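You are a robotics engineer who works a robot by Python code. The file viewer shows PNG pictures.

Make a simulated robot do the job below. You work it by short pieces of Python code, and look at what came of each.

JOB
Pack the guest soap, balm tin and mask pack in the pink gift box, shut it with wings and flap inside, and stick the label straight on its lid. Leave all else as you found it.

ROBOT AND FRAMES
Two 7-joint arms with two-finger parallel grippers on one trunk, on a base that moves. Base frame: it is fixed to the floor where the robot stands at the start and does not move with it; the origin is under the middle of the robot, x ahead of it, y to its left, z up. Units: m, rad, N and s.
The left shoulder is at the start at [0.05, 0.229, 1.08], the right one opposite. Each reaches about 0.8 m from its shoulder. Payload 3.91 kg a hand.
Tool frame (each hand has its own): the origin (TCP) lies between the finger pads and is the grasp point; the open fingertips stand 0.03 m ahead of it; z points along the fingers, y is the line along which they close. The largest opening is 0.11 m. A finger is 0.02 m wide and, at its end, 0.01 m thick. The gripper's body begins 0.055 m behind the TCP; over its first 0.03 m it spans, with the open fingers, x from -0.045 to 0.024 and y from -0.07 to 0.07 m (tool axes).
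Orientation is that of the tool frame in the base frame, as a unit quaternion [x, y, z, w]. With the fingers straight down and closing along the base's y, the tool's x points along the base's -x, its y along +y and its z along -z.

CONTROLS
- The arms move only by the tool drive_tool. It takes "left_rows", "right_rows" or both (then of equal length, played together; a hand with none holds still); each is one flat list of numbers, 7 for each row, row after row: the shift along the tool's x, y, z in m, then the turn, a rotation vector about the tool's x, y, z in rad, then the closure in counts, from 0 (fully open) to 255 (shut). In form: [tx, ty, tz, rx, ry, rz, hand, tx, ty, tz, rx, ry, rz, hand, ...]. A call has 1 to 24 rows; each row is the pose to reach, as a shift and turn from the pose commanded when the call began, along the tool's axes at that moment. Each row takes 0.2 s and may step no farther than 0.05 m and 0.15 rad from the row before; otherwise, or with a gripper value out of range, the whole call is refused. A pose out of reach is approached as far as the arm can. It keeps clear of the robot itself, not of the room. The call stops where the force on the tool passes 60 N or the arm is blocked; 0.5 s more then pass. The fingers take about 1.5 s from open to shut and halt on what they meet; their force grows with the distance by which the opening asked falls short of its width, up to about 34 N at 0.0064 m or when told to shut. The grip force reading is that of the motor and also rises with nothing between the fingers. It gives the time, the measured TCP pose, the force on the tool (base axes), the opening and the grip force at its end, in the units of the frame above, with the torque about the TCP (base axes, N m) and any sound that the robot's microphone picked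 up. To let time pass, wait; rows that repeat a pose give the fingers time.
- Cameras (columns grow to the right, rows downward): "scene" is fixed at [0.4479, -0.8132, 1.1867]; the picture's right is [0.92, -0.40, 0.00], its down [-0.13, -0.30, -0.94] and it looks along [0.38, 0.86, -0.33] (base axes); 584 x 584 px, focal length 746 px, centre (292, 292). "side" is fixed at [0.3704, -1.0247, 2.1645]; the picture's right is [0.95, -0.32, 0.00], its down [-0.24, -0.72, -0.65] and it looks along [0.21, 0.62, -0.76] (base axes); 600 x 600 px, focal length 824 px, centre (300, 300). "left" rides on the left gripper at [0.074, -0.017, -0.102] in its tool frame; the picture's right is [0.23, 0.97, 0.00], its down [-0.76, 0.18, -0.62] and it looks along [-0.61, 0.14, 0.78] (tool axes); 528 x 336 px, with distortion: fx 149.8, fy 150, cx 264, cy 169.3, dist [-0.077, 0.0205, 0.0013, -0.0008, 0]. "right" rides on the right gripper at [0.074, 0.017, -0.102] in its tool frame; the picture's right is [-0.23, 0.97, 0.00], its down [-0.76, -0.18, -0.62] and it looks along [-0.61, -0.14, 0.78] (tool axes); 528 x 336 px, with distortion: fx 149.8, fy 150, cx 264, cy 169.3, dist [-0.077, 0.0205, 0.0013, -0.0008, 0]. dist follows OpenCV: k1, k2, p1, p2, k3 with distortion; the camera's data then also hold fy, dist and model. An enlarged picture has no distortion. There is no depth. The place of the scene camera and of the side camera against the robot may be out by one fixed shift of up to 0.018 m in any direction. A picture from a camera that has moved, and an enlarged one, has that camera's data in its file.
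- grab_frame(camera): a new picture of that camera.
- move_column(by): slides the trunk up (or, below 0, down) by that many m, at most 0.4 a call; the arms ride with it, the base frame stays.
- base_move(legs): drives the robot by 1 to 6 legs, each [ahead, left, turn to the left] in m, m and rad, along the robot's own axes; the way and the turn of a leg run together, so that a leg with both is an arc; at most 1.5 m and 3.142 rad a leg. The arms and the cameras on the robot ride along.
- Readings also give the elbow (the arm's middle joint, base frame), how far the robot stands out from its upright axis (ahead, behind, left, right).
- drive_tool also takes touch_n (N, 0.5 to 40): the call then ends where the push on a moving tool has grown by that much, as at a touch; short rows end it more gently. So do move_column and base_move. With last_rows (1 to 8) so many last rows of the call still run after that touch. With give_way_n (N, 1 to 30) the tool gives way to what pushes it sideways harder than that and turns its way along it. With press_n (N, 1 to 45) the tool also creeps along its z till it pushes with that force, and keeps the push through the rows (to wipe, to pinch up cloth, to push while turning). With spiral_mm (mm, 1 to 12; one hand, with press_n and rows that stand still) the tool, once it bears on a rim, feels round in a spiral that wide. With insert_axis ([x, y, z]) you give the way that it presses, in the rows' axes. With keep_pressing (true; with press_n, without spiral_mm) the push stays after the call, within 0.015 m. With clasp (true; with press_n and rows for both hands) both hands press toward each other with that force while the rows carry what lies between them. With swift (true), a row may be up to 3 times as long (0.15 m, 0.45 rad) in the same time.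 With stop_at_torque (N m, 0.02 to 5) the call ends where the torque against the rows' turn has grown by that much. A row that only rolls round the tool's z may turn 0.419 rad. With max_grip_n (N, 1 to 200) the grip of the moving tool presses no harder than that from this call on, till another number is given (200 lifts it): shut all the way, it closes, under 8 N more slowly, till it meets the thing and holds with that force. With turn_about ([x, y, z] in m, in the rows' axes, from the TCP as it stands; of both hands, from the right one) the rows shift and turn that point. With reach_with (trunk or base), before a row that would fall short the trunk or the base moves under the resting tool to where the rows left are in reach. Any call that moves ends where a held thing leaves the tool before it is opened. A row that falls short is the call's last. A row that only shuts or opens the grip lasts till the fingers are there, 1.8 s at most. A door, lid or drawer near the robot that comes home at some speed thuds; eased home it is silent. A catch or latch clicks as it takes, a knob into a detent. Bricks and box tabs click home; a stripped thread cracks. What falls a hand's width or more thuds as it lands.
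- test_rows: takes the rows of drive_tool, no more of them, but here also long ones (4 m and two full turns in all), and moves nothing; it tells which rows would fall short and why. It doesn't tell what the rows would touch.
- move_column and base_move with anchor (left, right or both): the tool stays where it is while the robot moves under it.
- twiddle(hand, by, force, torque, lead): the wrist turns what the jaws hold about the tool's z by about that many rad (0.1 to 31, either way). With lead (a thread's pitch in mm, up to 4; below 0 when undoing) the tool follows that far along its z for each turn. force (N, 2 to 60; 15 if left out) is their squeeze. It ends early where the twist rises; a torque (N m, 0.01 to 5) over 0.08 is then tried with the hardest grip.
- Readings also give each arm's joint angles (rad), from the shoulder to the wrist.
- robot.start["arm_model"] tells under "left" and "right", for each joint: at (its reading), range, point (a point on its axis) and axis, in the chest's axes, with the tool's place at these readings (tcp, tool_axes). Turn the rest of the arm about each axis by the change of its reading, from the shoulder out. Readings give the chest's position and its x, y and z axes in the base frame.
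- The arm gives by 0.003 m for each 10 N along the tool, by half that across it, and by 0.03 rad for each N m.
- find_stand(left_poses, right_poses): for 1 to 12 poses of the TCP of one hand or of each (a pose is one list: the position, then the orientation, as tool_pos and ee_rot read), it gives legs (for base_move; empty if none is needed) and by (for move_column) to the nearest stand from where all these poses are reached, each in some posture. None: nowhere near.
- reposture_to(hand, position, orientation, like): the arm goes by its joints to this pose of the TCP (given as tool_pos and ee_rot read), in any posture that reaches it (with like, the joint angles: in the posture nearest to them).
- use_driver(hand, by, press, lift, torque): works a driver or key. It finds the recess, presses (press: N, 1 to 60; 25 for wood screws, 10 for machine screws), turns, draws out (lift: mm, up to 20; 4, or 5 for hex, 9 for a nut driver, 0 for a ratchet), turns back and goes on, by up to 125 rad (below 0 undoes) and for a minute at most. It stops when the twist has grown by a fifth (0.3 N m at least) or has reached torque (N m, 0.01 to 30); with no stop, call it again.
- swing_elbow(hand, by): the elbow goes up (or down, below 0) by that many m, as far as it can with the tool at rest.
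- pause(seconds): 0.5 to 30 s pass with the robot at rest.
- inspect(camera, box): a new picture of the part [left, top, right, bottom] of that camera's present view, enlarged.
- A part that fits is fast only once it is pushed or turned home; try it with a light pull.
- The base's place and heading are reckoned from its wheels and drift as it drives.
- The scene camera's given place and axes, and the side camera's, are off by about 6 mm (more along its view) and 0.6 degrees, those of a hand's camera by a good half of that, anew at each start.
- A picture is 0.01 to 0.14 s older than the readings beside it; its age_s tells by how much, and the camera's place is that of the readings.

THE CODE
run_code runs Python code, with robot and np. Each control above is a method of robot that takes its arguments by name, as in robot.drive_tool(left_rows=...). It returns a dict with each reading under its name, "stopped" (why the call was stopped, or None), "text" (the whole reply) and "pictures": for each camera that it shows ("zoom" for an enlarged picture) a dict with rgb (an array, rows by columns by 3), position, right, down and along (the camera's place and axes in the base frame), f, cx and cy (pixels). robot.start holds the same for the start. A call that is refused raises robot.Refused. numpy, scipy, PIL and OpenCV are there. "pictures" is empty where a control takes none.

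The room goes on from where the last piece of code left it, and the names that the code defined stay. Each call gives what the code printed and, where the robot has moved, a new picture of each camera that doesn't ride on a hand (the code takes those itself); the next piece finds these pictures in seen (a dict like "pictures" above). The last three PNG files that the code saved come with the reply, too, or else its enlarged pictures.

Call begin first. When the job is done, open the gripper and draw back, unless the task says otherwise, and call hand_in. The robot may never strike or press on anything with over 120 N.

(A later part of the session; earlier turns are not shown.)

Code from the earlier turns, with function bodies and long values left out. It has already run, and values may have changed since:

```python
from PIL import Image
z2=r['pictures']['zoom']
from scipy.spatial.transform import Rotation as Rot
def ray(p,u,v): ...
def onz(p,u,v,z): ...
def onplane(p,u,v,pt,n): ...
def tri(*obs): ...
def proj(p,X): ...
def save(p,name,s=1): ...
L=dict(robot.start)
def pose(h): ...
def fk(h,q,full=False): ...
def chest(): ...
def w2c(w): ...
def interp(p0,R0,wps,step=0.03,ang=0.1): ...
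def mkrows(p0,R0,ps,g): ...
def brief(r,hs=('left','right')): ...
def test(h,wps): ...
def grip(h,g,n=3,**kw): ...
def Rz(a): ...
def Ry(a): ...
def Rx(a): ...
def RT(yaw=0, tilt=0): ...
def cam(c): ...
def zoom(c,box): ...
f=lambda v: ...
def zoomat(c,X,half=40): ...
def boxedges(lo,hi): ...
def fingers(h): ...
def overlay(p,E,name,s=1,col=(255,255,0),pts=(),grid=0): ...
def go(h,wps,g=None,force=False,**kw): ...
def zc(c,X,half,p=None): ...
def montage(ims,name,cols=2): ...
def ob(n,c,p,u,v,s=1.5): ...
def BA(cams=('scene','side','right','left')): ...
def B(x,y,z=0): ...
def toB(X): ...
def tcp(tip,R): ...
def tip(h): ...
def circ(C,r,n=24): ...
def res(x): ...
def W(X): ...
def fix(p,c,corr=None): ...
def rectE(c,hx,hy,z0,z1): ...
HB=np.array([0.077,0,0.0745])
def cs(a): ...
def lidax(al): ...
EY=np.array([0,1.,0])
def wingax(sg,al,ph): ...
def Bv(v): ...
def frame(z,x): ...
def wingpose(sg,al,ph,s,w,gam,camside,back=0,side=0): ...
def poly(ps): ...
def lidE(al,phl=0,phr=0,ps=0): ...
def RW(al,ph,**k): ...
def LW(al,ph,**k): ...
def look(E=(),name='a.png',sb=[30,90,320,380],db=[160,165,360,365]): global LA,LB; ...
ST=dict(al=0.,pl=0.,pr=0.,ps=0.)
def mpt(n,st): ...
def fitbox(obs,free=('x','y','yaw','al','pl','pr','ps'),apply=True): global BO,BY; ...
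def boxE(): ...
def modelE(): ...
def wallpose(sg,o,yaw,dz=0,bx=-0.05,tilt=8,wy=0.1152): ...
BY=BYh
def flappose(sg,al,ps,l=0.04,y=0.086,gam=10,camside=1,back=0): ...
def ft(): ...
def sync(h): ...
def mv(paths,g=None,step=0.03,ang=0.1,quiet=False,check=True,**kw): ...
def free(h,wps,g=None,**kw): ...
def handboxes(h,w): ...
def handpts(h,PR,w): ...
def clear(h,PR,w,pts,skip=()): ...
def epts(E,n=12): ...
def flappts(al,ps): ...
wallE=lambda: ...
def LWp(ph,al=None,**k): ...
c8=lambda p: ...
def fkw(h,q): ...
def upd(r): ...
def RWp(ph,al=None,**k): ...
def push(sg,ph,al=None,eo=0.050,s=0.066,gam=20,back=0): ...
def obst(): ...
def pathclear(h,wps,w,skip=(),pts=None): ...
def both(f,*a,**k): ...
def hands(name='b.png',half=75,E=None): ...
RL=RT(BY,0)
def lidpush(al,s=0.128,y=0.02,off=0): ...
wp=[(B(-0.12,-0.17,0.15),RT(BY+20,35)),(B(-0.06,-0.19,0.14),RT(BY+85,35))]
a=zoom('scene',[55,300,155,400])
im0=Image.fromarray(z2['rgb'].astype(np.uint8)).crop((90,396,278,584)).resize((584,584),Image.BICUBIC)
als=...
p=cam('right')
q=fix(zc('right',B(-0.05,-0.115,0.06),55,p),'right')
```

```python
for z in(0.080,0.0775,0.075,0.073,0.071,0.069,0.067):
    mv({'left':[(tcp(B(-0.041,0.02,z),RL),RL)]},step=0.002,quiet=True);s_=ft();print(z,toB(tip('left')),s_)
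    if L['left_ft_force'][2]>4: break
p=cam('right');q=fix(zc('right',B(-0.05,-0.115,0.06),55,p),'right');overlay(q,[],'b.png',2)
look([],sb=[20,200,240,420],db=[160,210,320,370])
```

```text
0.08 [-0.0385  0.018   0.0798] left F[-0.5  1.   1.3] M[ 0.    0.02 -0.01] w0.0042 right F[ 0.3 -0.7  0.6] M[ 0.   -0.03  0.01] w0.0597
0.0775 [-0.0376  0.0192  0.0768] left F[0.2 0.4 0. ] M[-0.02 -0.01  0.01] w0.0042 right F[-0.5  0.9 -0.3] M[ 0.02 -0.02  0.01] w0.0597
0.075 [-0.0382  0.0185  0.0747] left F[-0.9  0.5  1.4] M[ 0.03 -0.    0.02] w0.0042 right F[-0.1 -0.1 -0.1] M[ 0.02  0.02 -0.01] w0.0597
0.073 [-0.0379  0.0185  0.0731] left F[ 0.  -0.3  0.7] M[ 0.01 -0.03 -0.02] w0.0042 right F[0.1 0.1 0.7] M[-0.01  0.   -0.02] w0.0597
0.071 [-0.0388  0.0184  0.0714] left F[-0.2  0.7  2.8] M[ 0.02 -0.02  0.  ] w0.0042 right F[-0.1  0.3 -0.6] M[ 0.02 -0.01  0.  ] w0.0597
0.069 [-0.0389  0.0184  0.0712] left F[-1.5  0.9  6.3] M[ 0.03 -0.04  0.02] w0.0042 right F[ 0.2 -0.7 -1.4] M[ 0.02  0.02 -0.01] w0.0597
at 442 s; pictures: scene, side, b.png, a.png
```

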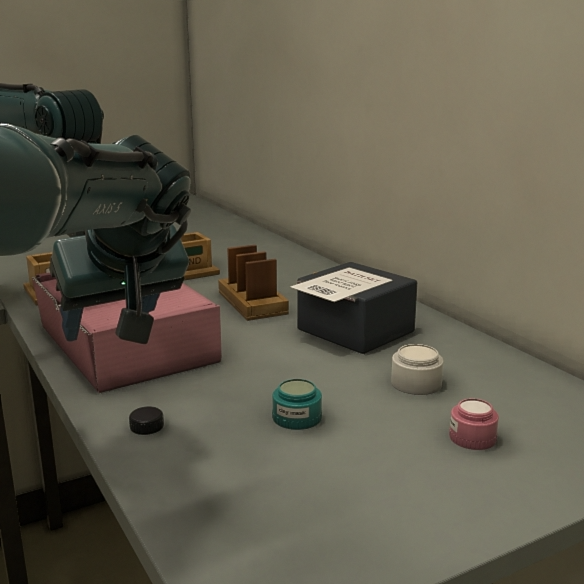

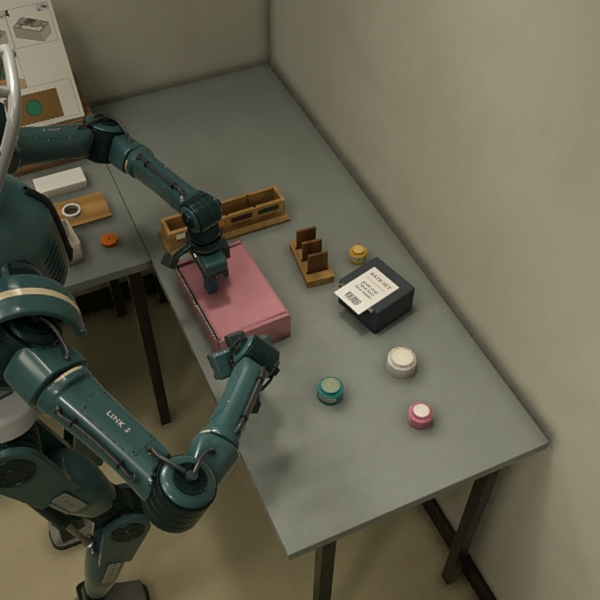

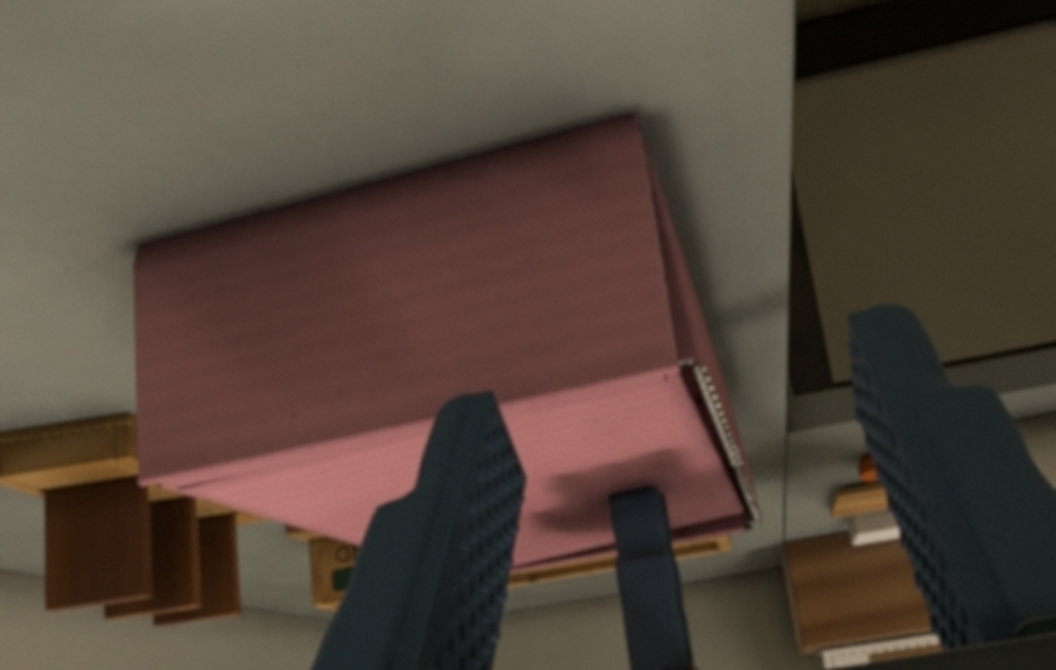

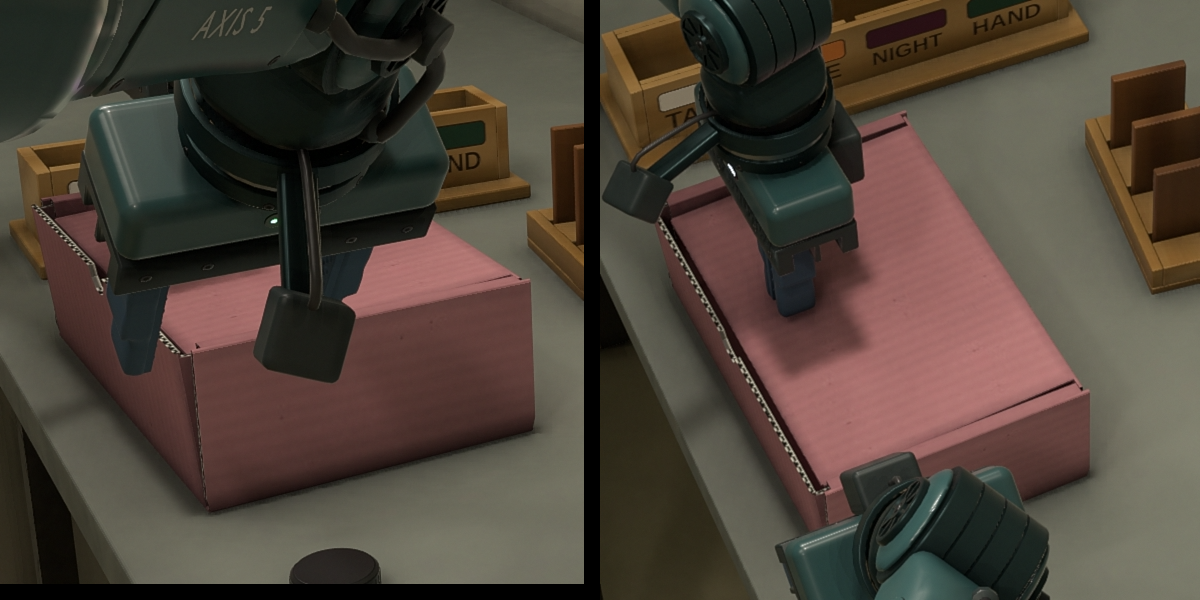

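```python
fitbox([(LA,dict(NFb=(208,510),NBt=(531,280),NBb=(534,431))),(LB,dict(NBt=(489,391),NBb=(489,474),FBt=(306,112)))],free=('x','y','yaw'))
RF=RT(BY,55)
def fpush(bx,y=-0.07,z=0.058): return tcp(B(bx-0.0055,y,z),RF),RF
wp=[(B(-0.13,-0.17,0.13),RT(BY+40,40)),(B(-0.135,-0.10,0.10),RF),fpush(-0.092)]
ST.update(al=92)
print(pathclear('right',wp,0.004),pathclear('right',wp,0.004,pts=handpts('left',pose('left'),0.004)))
free('right',wp,g=w2c(0.004),step=0.02)
for bx in(-0.086,-0.083,-0.081,-0.079,-0.0775,-0.076,-0.0745):
    mv({'right':[fpush(bx)]},step=0.002,quiet=True);s_=ft();print(bx,toB(tip('right')),s_)
    if Rz(BY).inv().apply(L['right_ft_force'])[0]<-5: break
look([],sb=[40,280,160,400],db=[160,210,320,370])
```

```text
{'x': 608.0, 'y': 94.5, 'yaw': 9.3, 'al': 86.0, 'pl': 95.0, 'pr': 95.0, 'ps': 106.7} rms 1.0 max 2.0
(('tip', 17), 23, 24) (('body', 53), 20, 24)
  > right joints allow a turn about the tool's z of: [0.698, -5.585]
right p [0.4974 0.0069 0.8749] q [-0.075  0.883  0.038  0.462] F [-1.2  0.5 -0.3] w 0.0046 gf 0.1 
    J [ 0.26   0.398 -1.344  2.086 -0.585 -1.494  1.3  ] el [ 0.3238 -0.316   0.9517]
right dev mm [-1.2  1.4  0.7] deg 0.43
-0.086 [-0.0914 -0.0693  0.0583] left F[0.2 0.7 5.3] M[ 0.05 -0.05  0.02] w0.0042 right F[-0.2  0.6  0.4] M[-0.   -0.02  0.03] w0.0046
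-0.083 [-0.0905 -0.069   0.0578] left F[-1.4  0.9  6.7] M[ 0.04 -0.02  0.  ] w0.0042 right F[-0.6 -0.3  0.6] M[-0.01  0.02  0.01] w0.0046
-0.081 [-0.0889 -0.0689  0.06  ] left F[0.7 1.9 6.1] M[ 0.03 -0.07  0.06] w0.0042 right F[-2.5  0.2  1. ] M[-0.02  0.05 -0.01] w0.0047
right dev mm [-4.2 -0.2  2. ] deg 0.36
-0.079 [-0.0886 -0.0701  0.0599] left F[0.6 0.6 5.7] M[ 0.01 -0.1   0.  ] w0.0042 right F[-4.  -1.3  1.6] M[0.02 0.02 0.01] w0.0047
-0.0775 [-0.0848 -0.0689  0.0599] left F[2.8 0.5 5.3] M[ 0.02 -0.12  0.01] w0.0042 right F[-3.  -1.9  2.1] M[ 0.04 -0.04 -0.02] w0.0047
-0.076 [-0.0846 -0.0688  0.0599] left F[2.2 0.5 6.1] M[ 0.03 -0.14  0.04] w0.0042 right F[-4.1 -1.1  2. ] M[-0.01 -0.01 -0.01] w0.0047
-0.0745 [-0.0831 -0.0698  0.0596] left F[2.9 1.4 5.1] M[ 0.04 -0.09  0.02] w0.0042 right F[-4.6 -1.8  2.1] M[ 0.03  0.01 -0.04] w0.0047
at 458 s; pictures: scene, side, a.png
```

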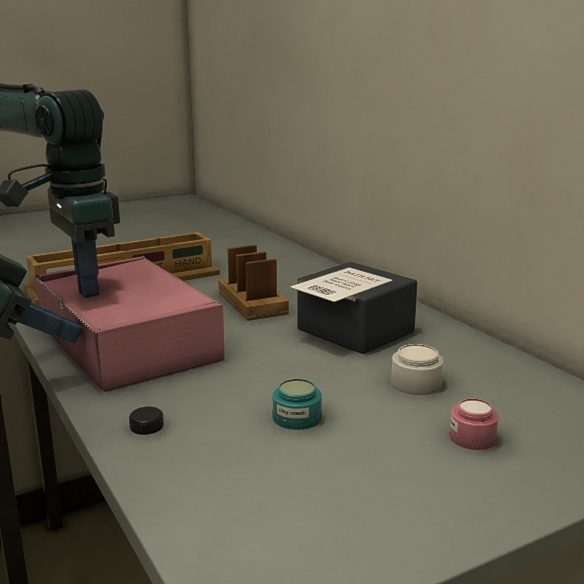

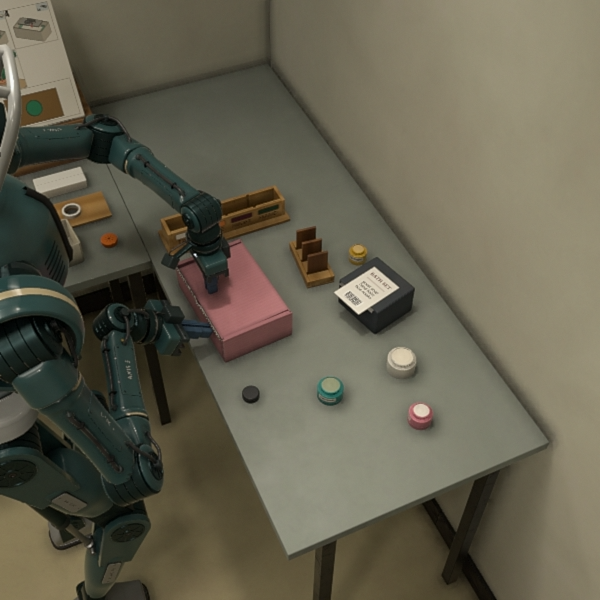

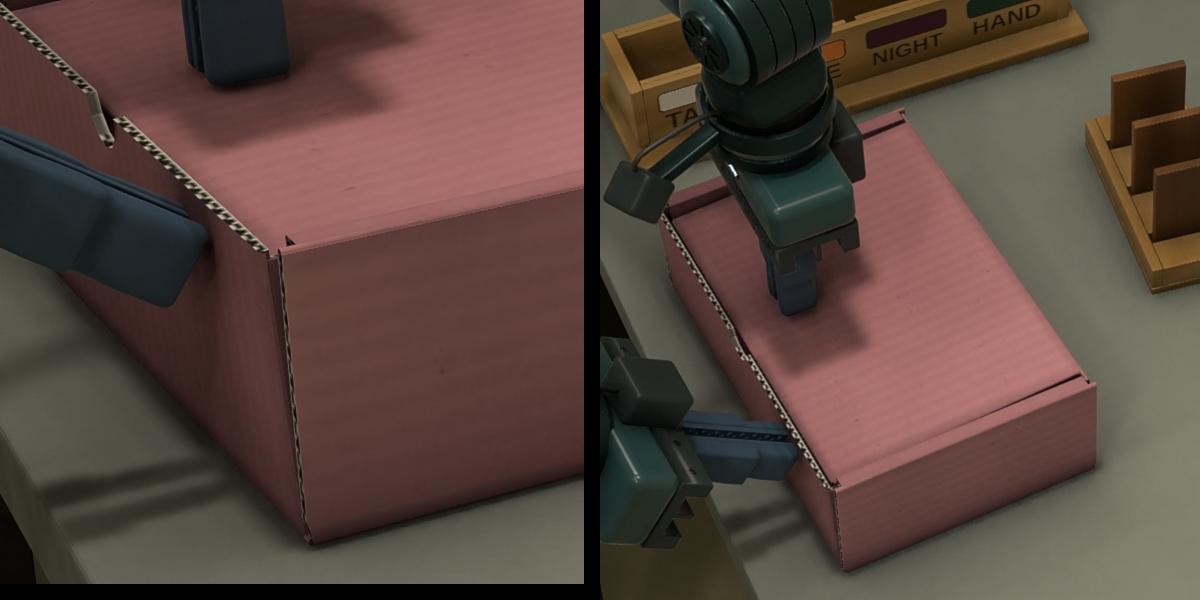

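```python
mv({'right':[fpush(-0.095)]},step=0.004,quiet=True);print(ft())
upd(robot.pause(seconds=20))
a0=zoom('scene',[30,240,230,400])
for z in(0.072,0.076,0.082,0.09):
    mv({'left':[(tcp(B(-0.041,0.02,z),RL),RL)]},step=0.002,quiet=True);print(z,toB(tip('left')),ft())
look([],sb=[30,220,230,400],db=[160,210,320,370])
save(a0,'b.png')
```

```text
left F[1.2 0.7 5.7] M[ 0.05 -0.09  0.02] w0.0042 right F[-0.1  0.2 -0.1] M[0.05 0.   0.02] w0.0047
0.072 [-0.0394  0.0191  0.0736] left F[-1.4  0.8  1.5] M[-0.01  0.04 -0.01] w0.0042 right F[-0.2  0.1 -0.6] M[ 0.03 -0.01  0.  ] w0.0047
0.076 [-0.039   0.0185  0.0757] left F[-0.2 -0.4  0.4] M[ 0.01 -0.01  0.  ] w0.0042 right F[ 0.5  0.1 -0.2] M[-0.03  0.04  0.03] w0.0047
0.082 [-0.0389  0.0187  0.0815] left F[1.1 0.3 0.2] M[ 0.02  0.04 -0.03] w0.0042 right F[0.9 0.3 0.1] M[ 0.02 -0.01 -0.02] w0.0047
0.09 [-0.0386  0.019   0.0902] left F[ 1.5 -1.1 -0.2] M[-0.    0.04  0.  ] w0.0042 right F[0.5 0.4 0.6] M[ 0.05 -0.01  0.  ] w0.0047
at 488 s; pictures: scene, side, a.png, b.png
```

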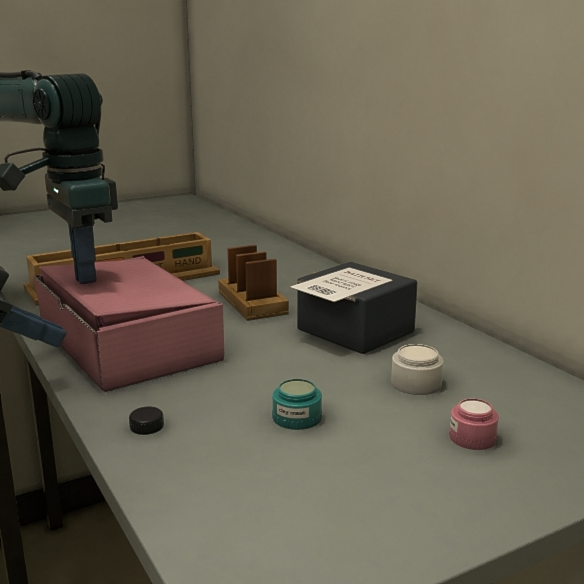

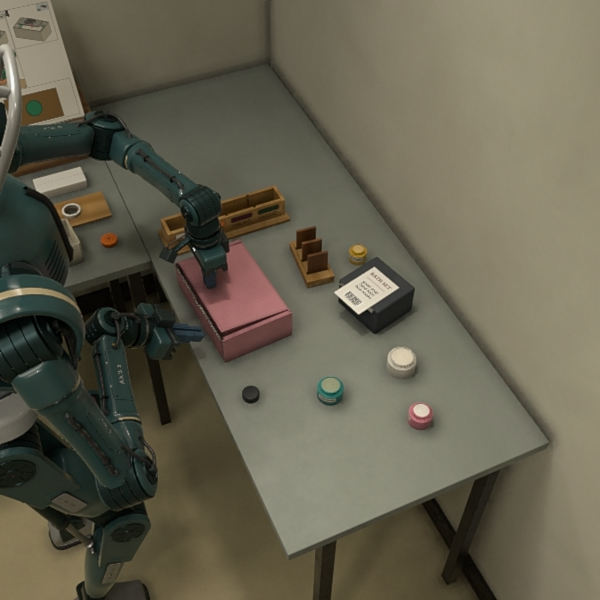

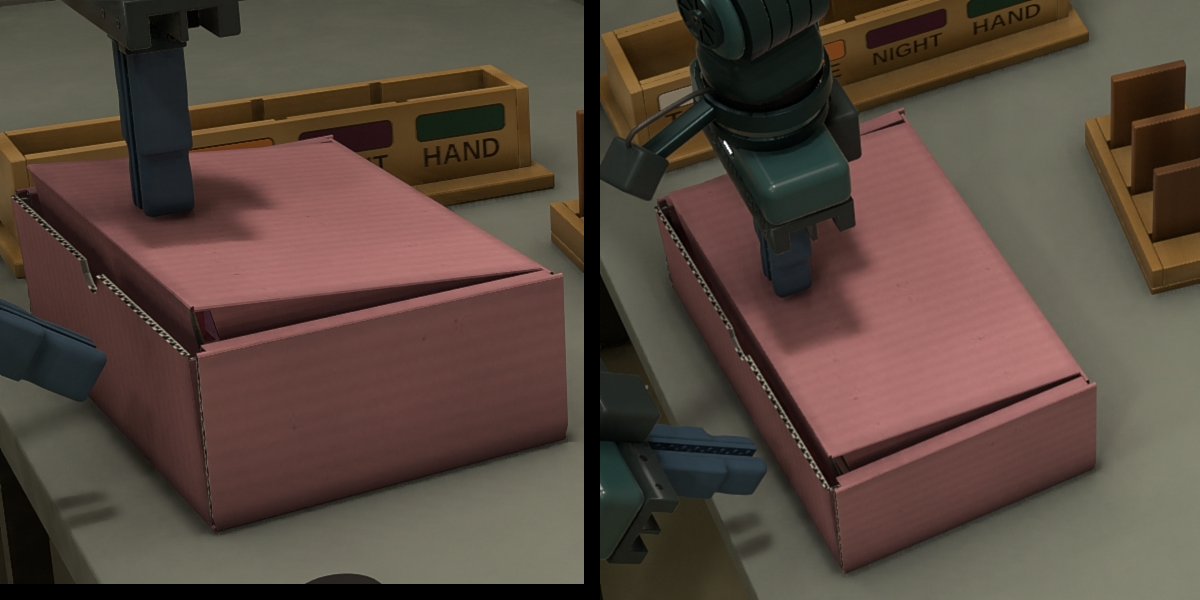

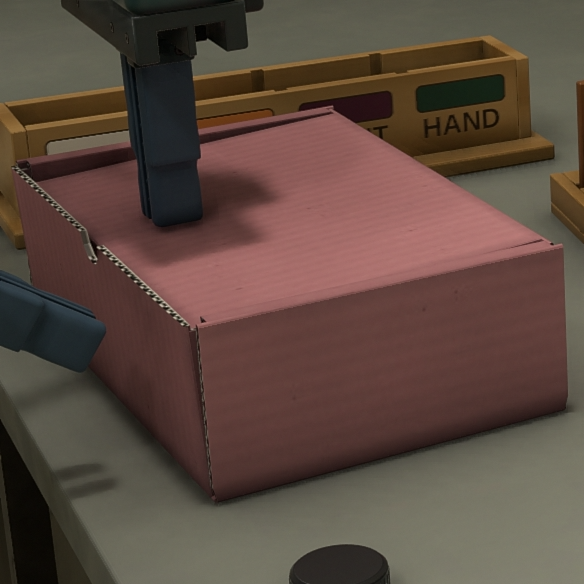

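```python
mv({'right':[(B(-0.15,-0.12,0.10),RF),(B(-0.12,-0.22,0.16),RT(BY+30,35))]},step=0.02,quiet=True)
mv({'left':[lidpush(al) for al in (80,75,70,65,60,55,50,45,40)]},step=0.005,quiet=True)
look([],sb=[30,190,240,400],db=[160,200,330,370])
```

```text
at 497 s; pictures: scene, side, a.png
```

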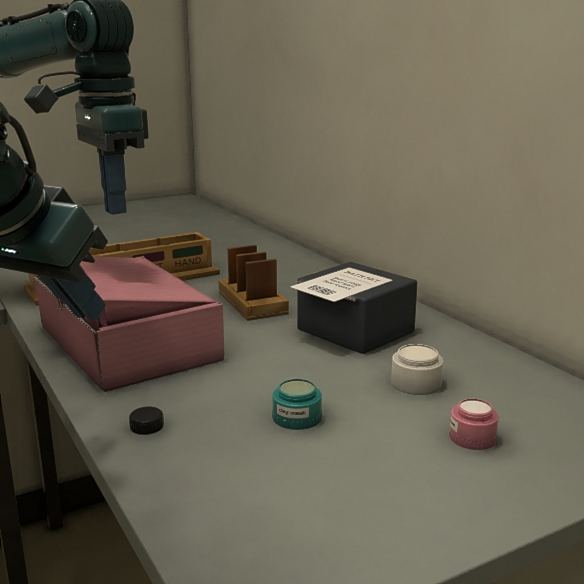

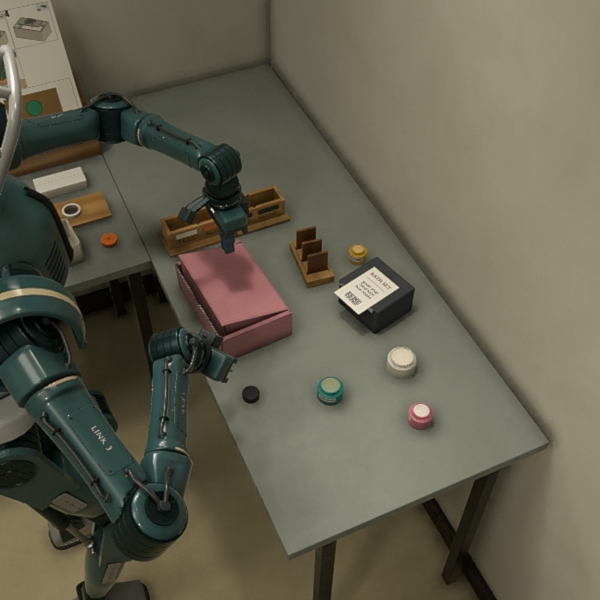

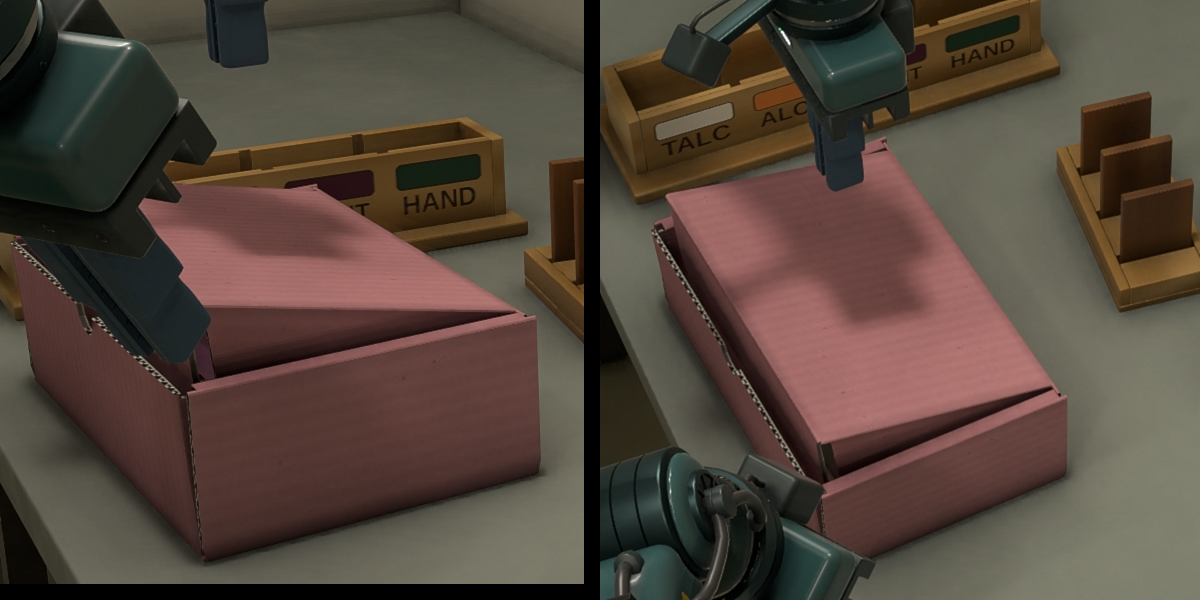

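```python
fitbox([(LA,dict(NFb=(205,560),NBt=(536,317),NBb=(539,472),lidF=None or (205,560))) if False else (LA,dict(NFb=(205,560),NBt=(536,317),NBb=(539,472))),(LB,dict(NBt=(466,396),NBb=(466,476),FBt=(286,139),lidN=(219,443),lidF=(66,194)))],free=('x','y','yaw','al'))
RL=RT(BY,0)
b0=LB
free('left',[(tcp(B(-0.041,0.0,0.115),RL),RL)],quiet=True)
mv({'left':[(tcp(B(-0.041,0.0,0.069),RL),RL)]},step=0.004,quiet=True);print(toB(tip('left')),ft())
for i in range(6): upd(robot.pause(seconds=30))
print(toB(tip('left')),ft())
mv({'left':[(tcp(B(-0.041,0.0,0.08),RL),RL)]},step=0.001,quiet=True)
mv({'left':[(tcp(B(-0.041,0.0,0.13),RL),RL)]},step=0.003,quiet=True)
b1=zoom('side',[160,200,330,370]);montage([b0,b1],'a.png')
```

```text
{'x': 609.8, 'y': 96.0, 'yaw': 10.8, 'al': 78.0, 'pl': 95.0, 'pr': 95.0, 'ps': 106.7} rms 1.48 max 3.8
[-0.0408  0.0007  0.072 ] left F[-0.9  0.8  5.3] M[-0.01 -0.05 -0.04] w0.0042 right F[-0.3  0.5 -0.1] M[-0.02 -0.01 -0.03] w0.0047
[-0.0423  0.0013  0.0709] left F[ 0.1 -0.8  3.1] M[-0.01 -0.07 -0.01] w0.0042 right F[ 0.5 -0.2  0.5] M[ 0.02 -0.   -0.01] w0.0047
at 688 s; pictures: scene, side, a.png
```

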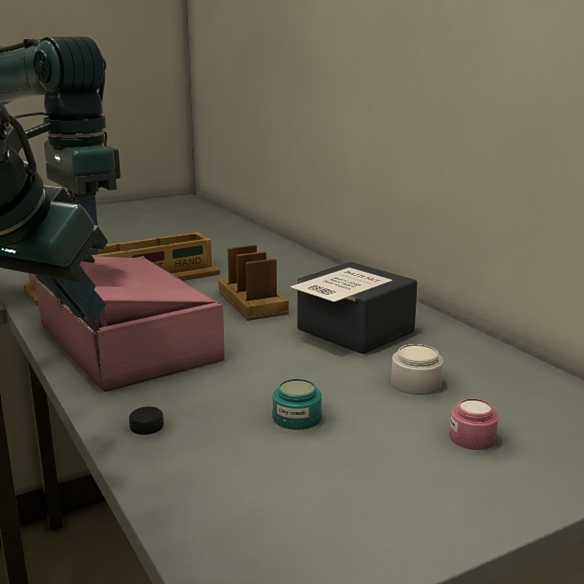

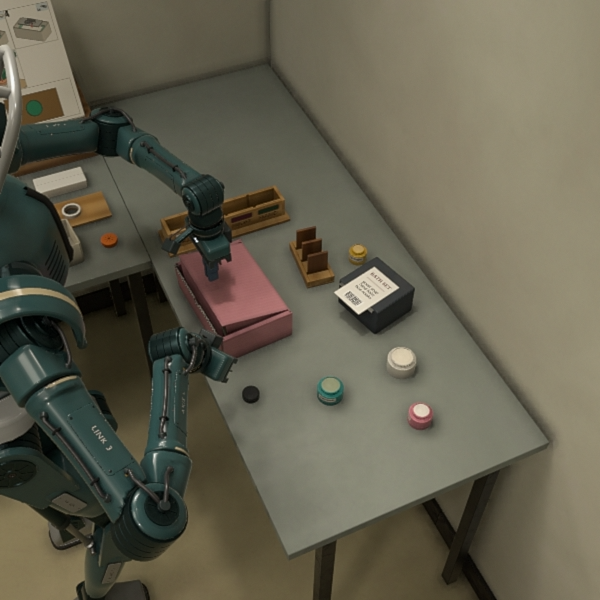

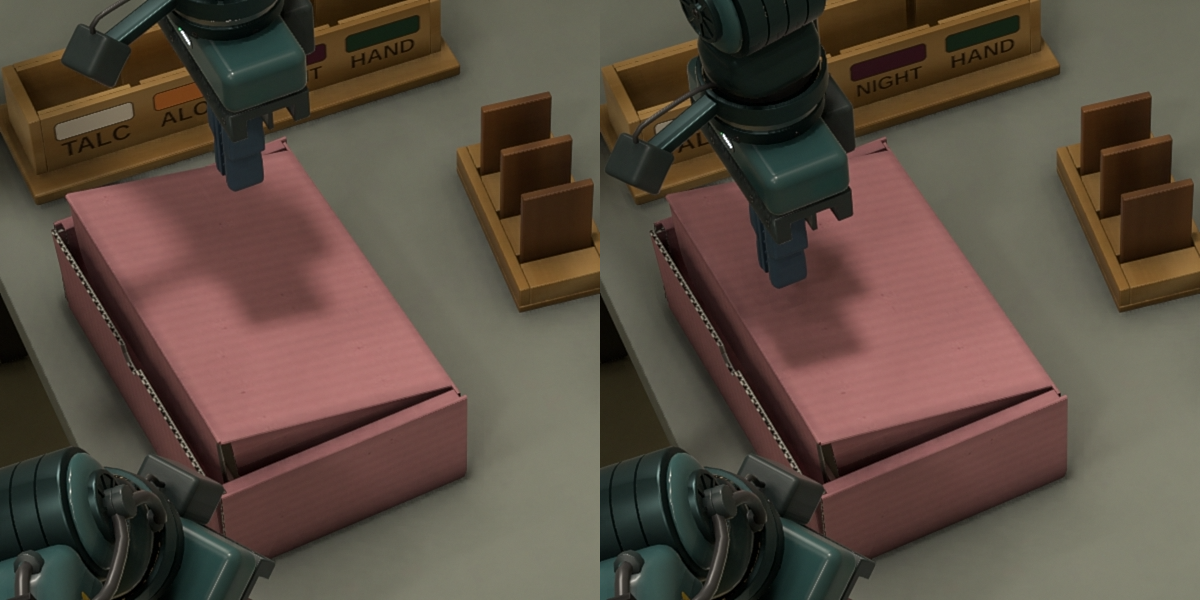

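```python
def clasp(sg,al,gap,s=0.131,w=0.004,gam=22):
    es,ew=lidax(al);cg,sgm=cs(gam);z=-(sg*EY*cg+np.array([0,0,1.])*sgm);up=np.array([0,0,1.])*cg-sg*EY*sgm
    C=HB+s*es+w*ew+sg*EY*(0.1075+gap)
    R=frame(Bv(z),Bv([-1,0,0]));return tcp(B(*(C-0.009*up)),R),R
ST.update(al=78,ps=107)
WP={}
for h,sg in(('left',1),('right',-1)):
    P1,R1=clasp(sg,78,0.015)
    WP[h]=[(B(-0.05,sg*0.16,0.19),RT(BY,15)),(B(-0.05,sg*0.175,0.16),Rot.from_rotvec(Bv([1,0,0])*np.radians(-sg*45))*RT(BY,5)),(P1,R1)]
    print(h,test(h,WP[h]+[clasp(sg,al,0) for al in(78,60,40,20,0)]),pathclear(h,WP[h],0.004),pathclear(h,WP[h],0.004,skip=('tip','root')))
sync('left');sync('right')
mv(WP,g={'left':w2c(0.003),'right':w2c(0.003)},step=0.02,ang=0.1)
sync('left');sync('right')
mv(both(lambda sg,g_:clasp(sg,78,g_),0.008),step=0.005)
hands(E=modelE()+fingers('left')+fingers('right'),half=60)
look(modelE()+fingers('left')+fingers('right'),sb=[10,190,240,400],db=[150,190,330,380])
```

```text
left every row is in reach (('body', 4), 27, 28) (('body', 4), 27, 28)
right every row is in reach (('tip', 12), 24, 25) (('body', 89), 24, 25)
  > left joints allow a turn about the tool's z of: [2.967, -3.491]
  > right joints allow a turn about the tool's z of: [3.316, -3.142]
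left p [0.5305 0.2367 0.901 ] q [-0.078  0.825 -0.558  0.051] F [-0.1 -0.1  0.2] w 0.0042 gf 0.0 
    J [ 0.515  1.08  -1.045  1.63   2.473 -0.894 -0.218] el [0.2443 0.503  1.0997]
right p [ 0.587  -0.0655  0.9   ] q [-0.081  0.826  0.556 -0.053] F [ 0.  -0.2 -0.2] w 0.0047 gf 0.0 
    J [ 0.38   0.635 -0.616  1.522  1.908 -1.211  0.089] el [ 0.3598 -0.3879  1.0028]
left dev mm [ 0.5 -0.6  1.3] deg 0.24
right dev mm [-0.7 -0.6  0.3] deg 0.35
  > left joints allow a turn about the tool's z of: [2.967, -3.491]
  > right joints allow a turn about the tool's z of: [3.316, -3.142]
left p [0.5306 0.2312 0.8987] q [-0.075  0.826 -0.555  0.054] F [1.1 0.8 0.5] w 0.0042 gf 0.1 
    J [ 0.515  1.07  -1.051  1.639  2.456 -0.871 -0.215] el [0.2416 0.5026 1.0943]
right p [ 0.5855 -0.0587  0.9005] q [-0.075  0.825  0.558 -0.054] F [ 0.5  0.5 -0.9] w 0.0047 gf 0.1 
    J [ 0.379  0.625 -0.623  1.531  1.897 -1.194  0.11 ] el [ 0.3611 -0.3845  0.9994]
left dev mm [-0.4  1.  -1. ] deg 0.44
right dev mm [-0.9 -0.7  0.8] deg 0.42
at 694 s; pictures: scene, side, b.png, a.png
```

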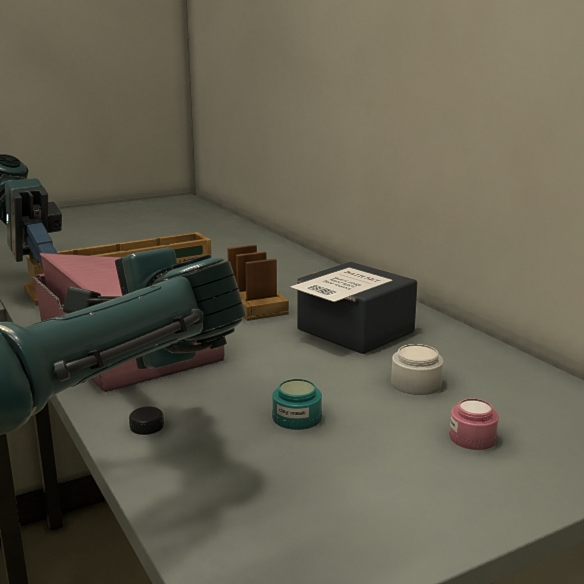

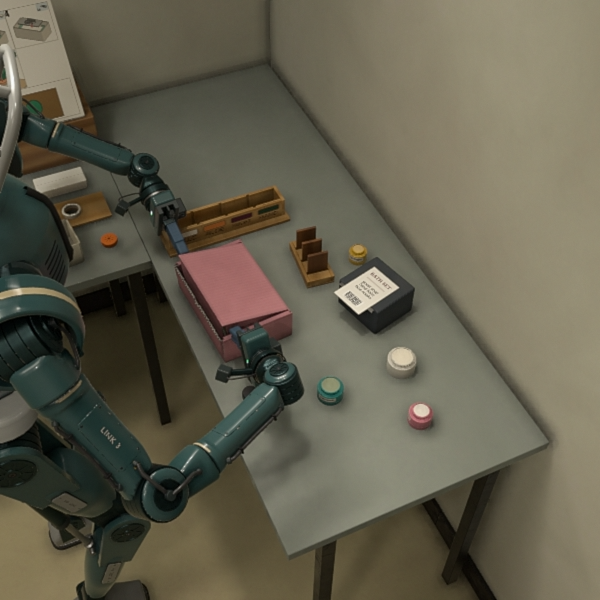

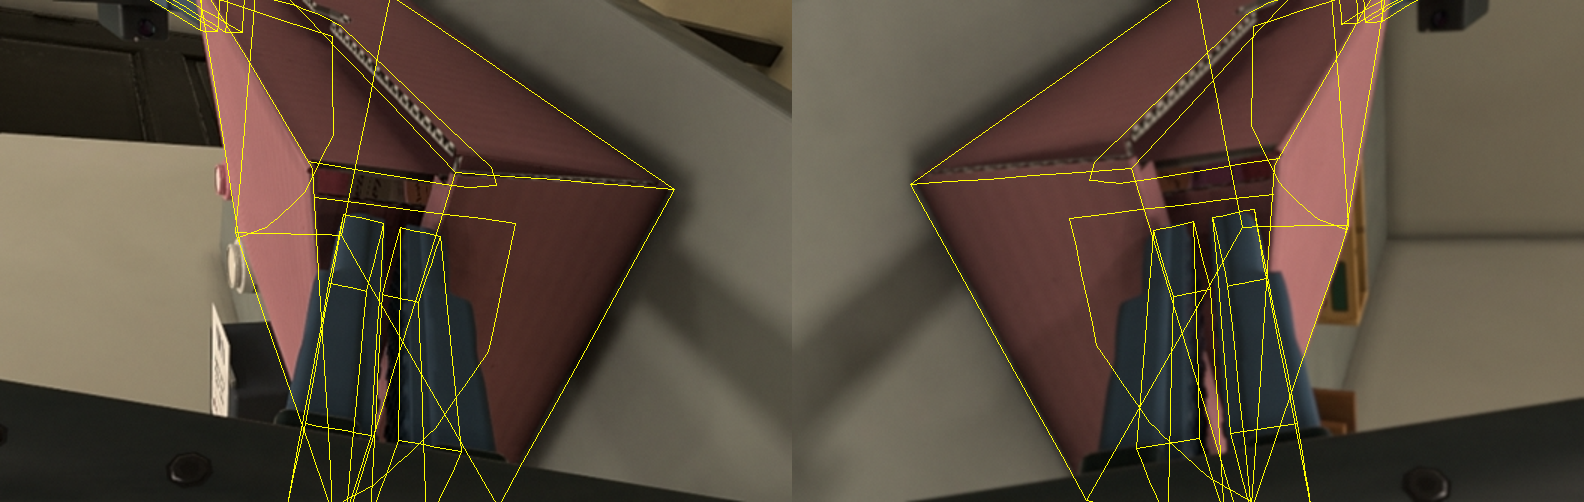

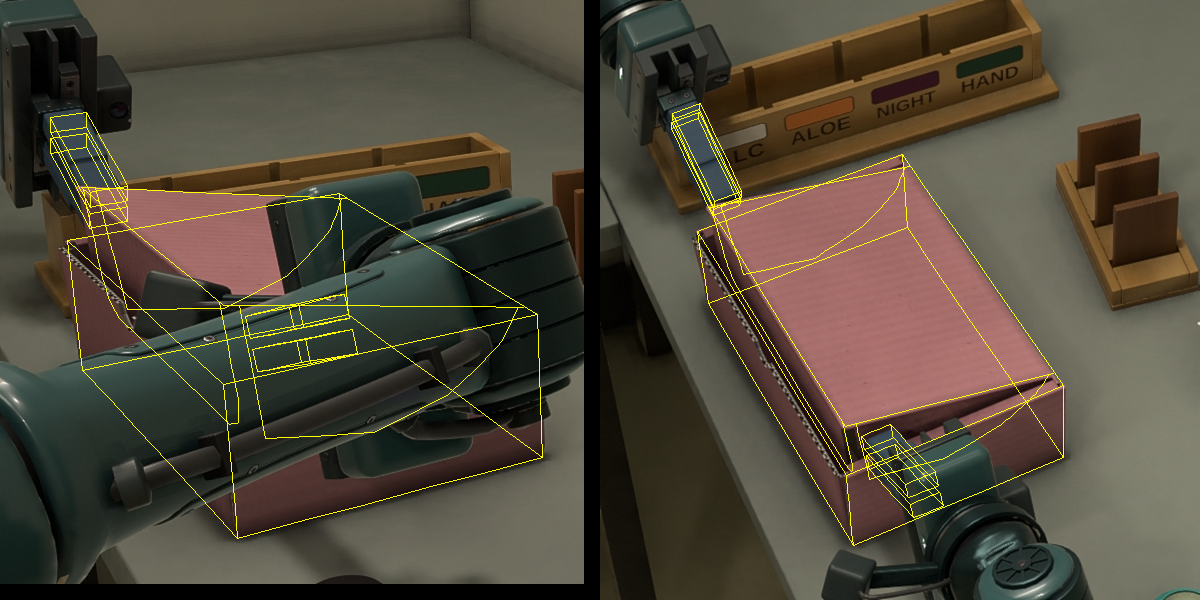

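```python
cl=lambda al,g_: {h:[clasp(sg,a_,g_,w=0.002) for a_ in np.atleast_1d(al)] for h,sg in(('left',1),('right',-1))}
mv(cl(78,0.004),g={'left':255,'right':255},step=0.001,quiet=True,max_grip_n=8)
for g_ in(0.001,-0.001,-0.0025,-0.004,-0.0055):
    mv(cl(78,g_),step=0.001,quiet=True);s_=ft();print(g_,s_)
    fy=(Rz(BY).inv().apply(L['left_ft_force'])[1]-Rz(BY).inv().apply(L['right_ft_force'])[1])/2
    if fy>3: break
GAP=g_
mv(cl([76,73,70,66,62],GAP),step=0.004,quiet=True);print(ft())
ST['al']=62
hands(E=modelE(),half=70)
look(modelE(),sb=[10,170,240,400],db=[150,180,330,380])
```

```text
0.001 left F[ 1.   1.  -0.9] M[ 0.02  0.01 -0.01] w0.0000 right F[ 0.7 -0.6  0.3] M[ 0.01 -0.    0.01] w0.0000
-0.001 left F[-0.7  3.9  0.4] M[ 0.01 -0.   -0.01] w0.0000 right F[-0.  -3.3  0.5] M[ 0.    0.   -0.08] w0.0000
left F[ 0.1  3.8 -1.3] M[0.01 0.03 0.05] w0.0000 right F[ 0.6 -3.1  0.1] M[-0.    0.04 -0.03] w0.0000
at 703 s; pictures: scene, side, b.png, a.png
```

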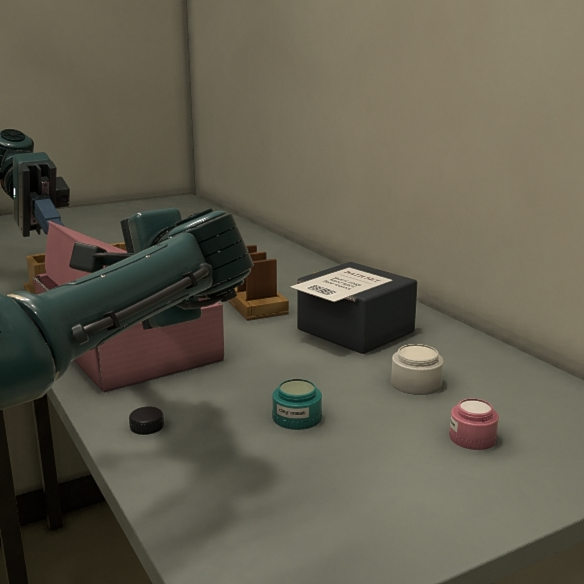

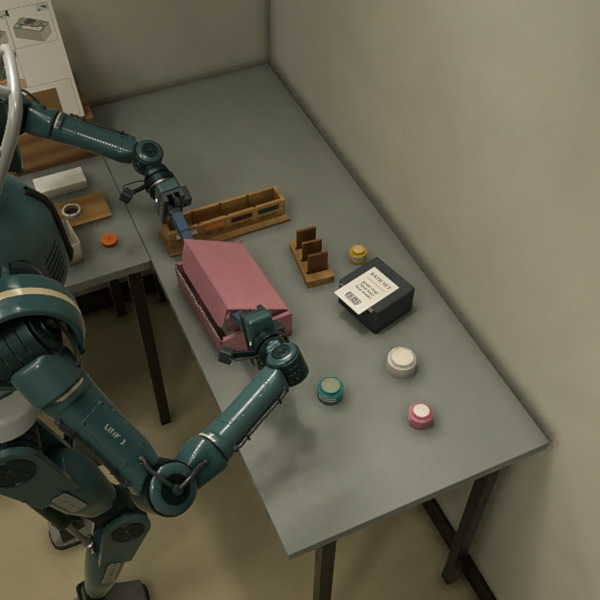

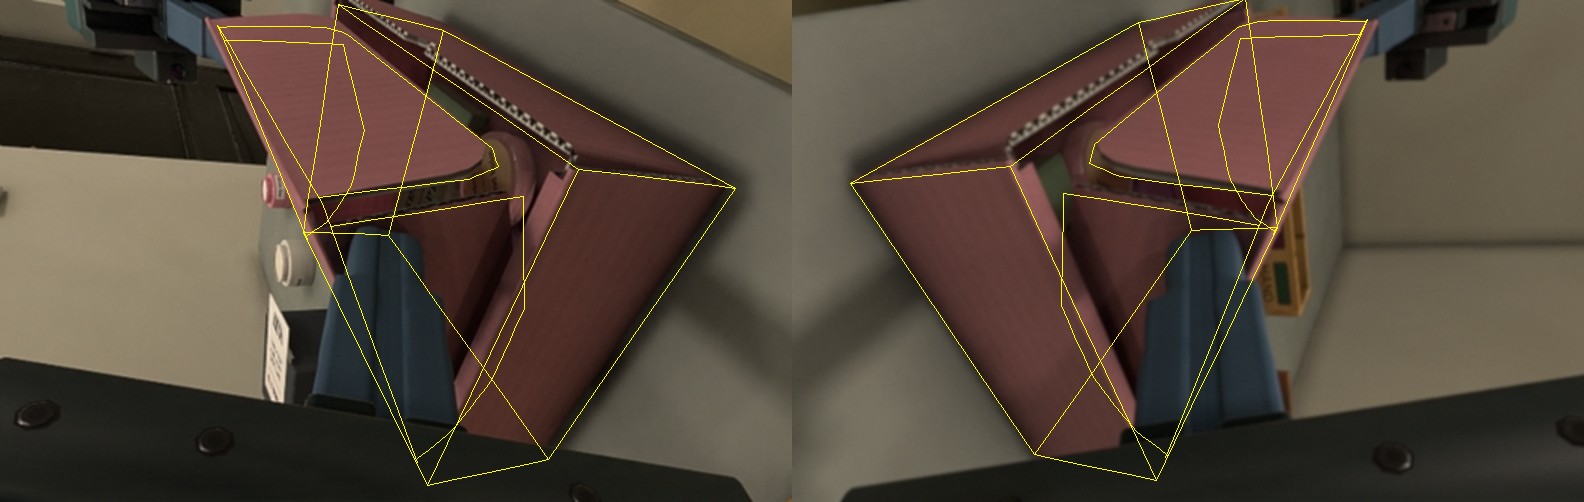

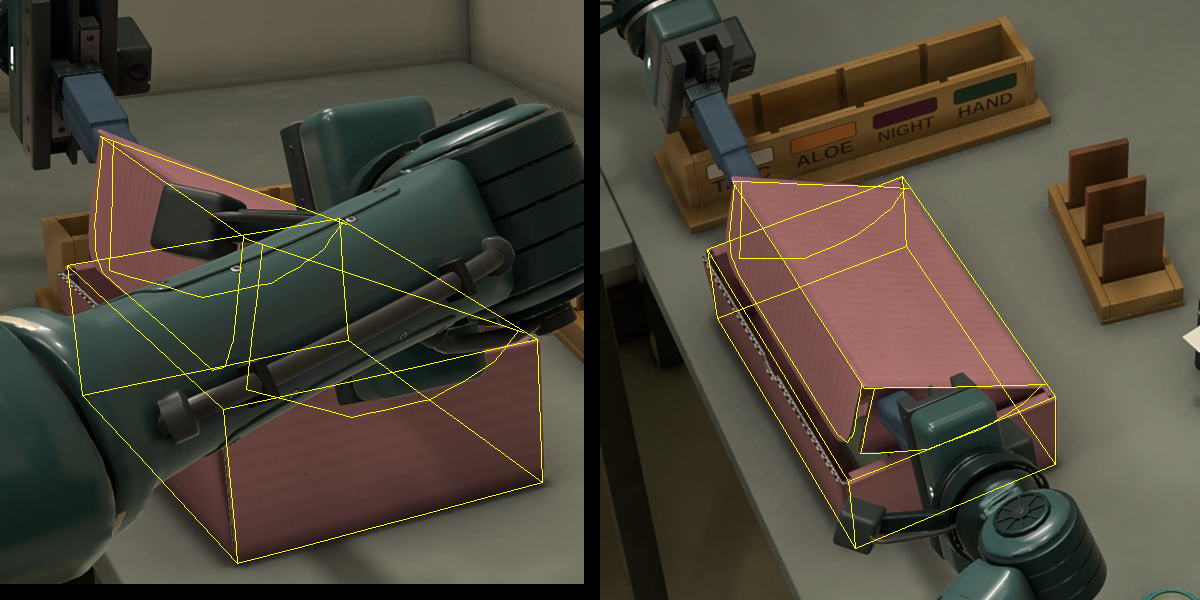

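```python
mv(cl(np.arange(58,29,-4),GAP),step=0.006,quiet=True);print(ft())
mv(cl(np.arange(26,1,-4),GAP),step=0.006,quiet=True);print(ft())
ST['al']=2
look(modelE(),name='c.png',sb=[10,140,270,400],db=[150,150,350,380])
mv(cl(np.arange(6,35,4),GAP),step=0.006,quiet=True);print(ft())
mv(cl(34,0.004),step=0.001,quiet=True)
mv(cl(34,0.02),step=0.005,quiet=True)
ST['al']=34
hands(E=modelE(),half=70)
look(modelE(),sb=[10,150,260,400],db=[150,170,340,380])
```

```text
left F[ 0.6  2.5 -0.2] M[0.03 0.03 0.01] w0.0000 right F[-0.3 -4.1 -1. ] M[-0.03 -0.01 -0.02] w0.0000
left F[-0.1  3.4 -0.4] M[ 0.04 -0.01  0.02] w0.0000 right F[-0.1 -3.3 -0.8] M[-0.05 -0.   -0.01] w0.0000
left F[-0.7  3.  -0.3] M[0.   0.   0.04] w0.0000 right F[ 0.5 -3.2  0.7] M[ 0.03 -0.01 -0.04] w0.0000
at 720 s; pictures: scene, side, c.png, b.png, a.png
```

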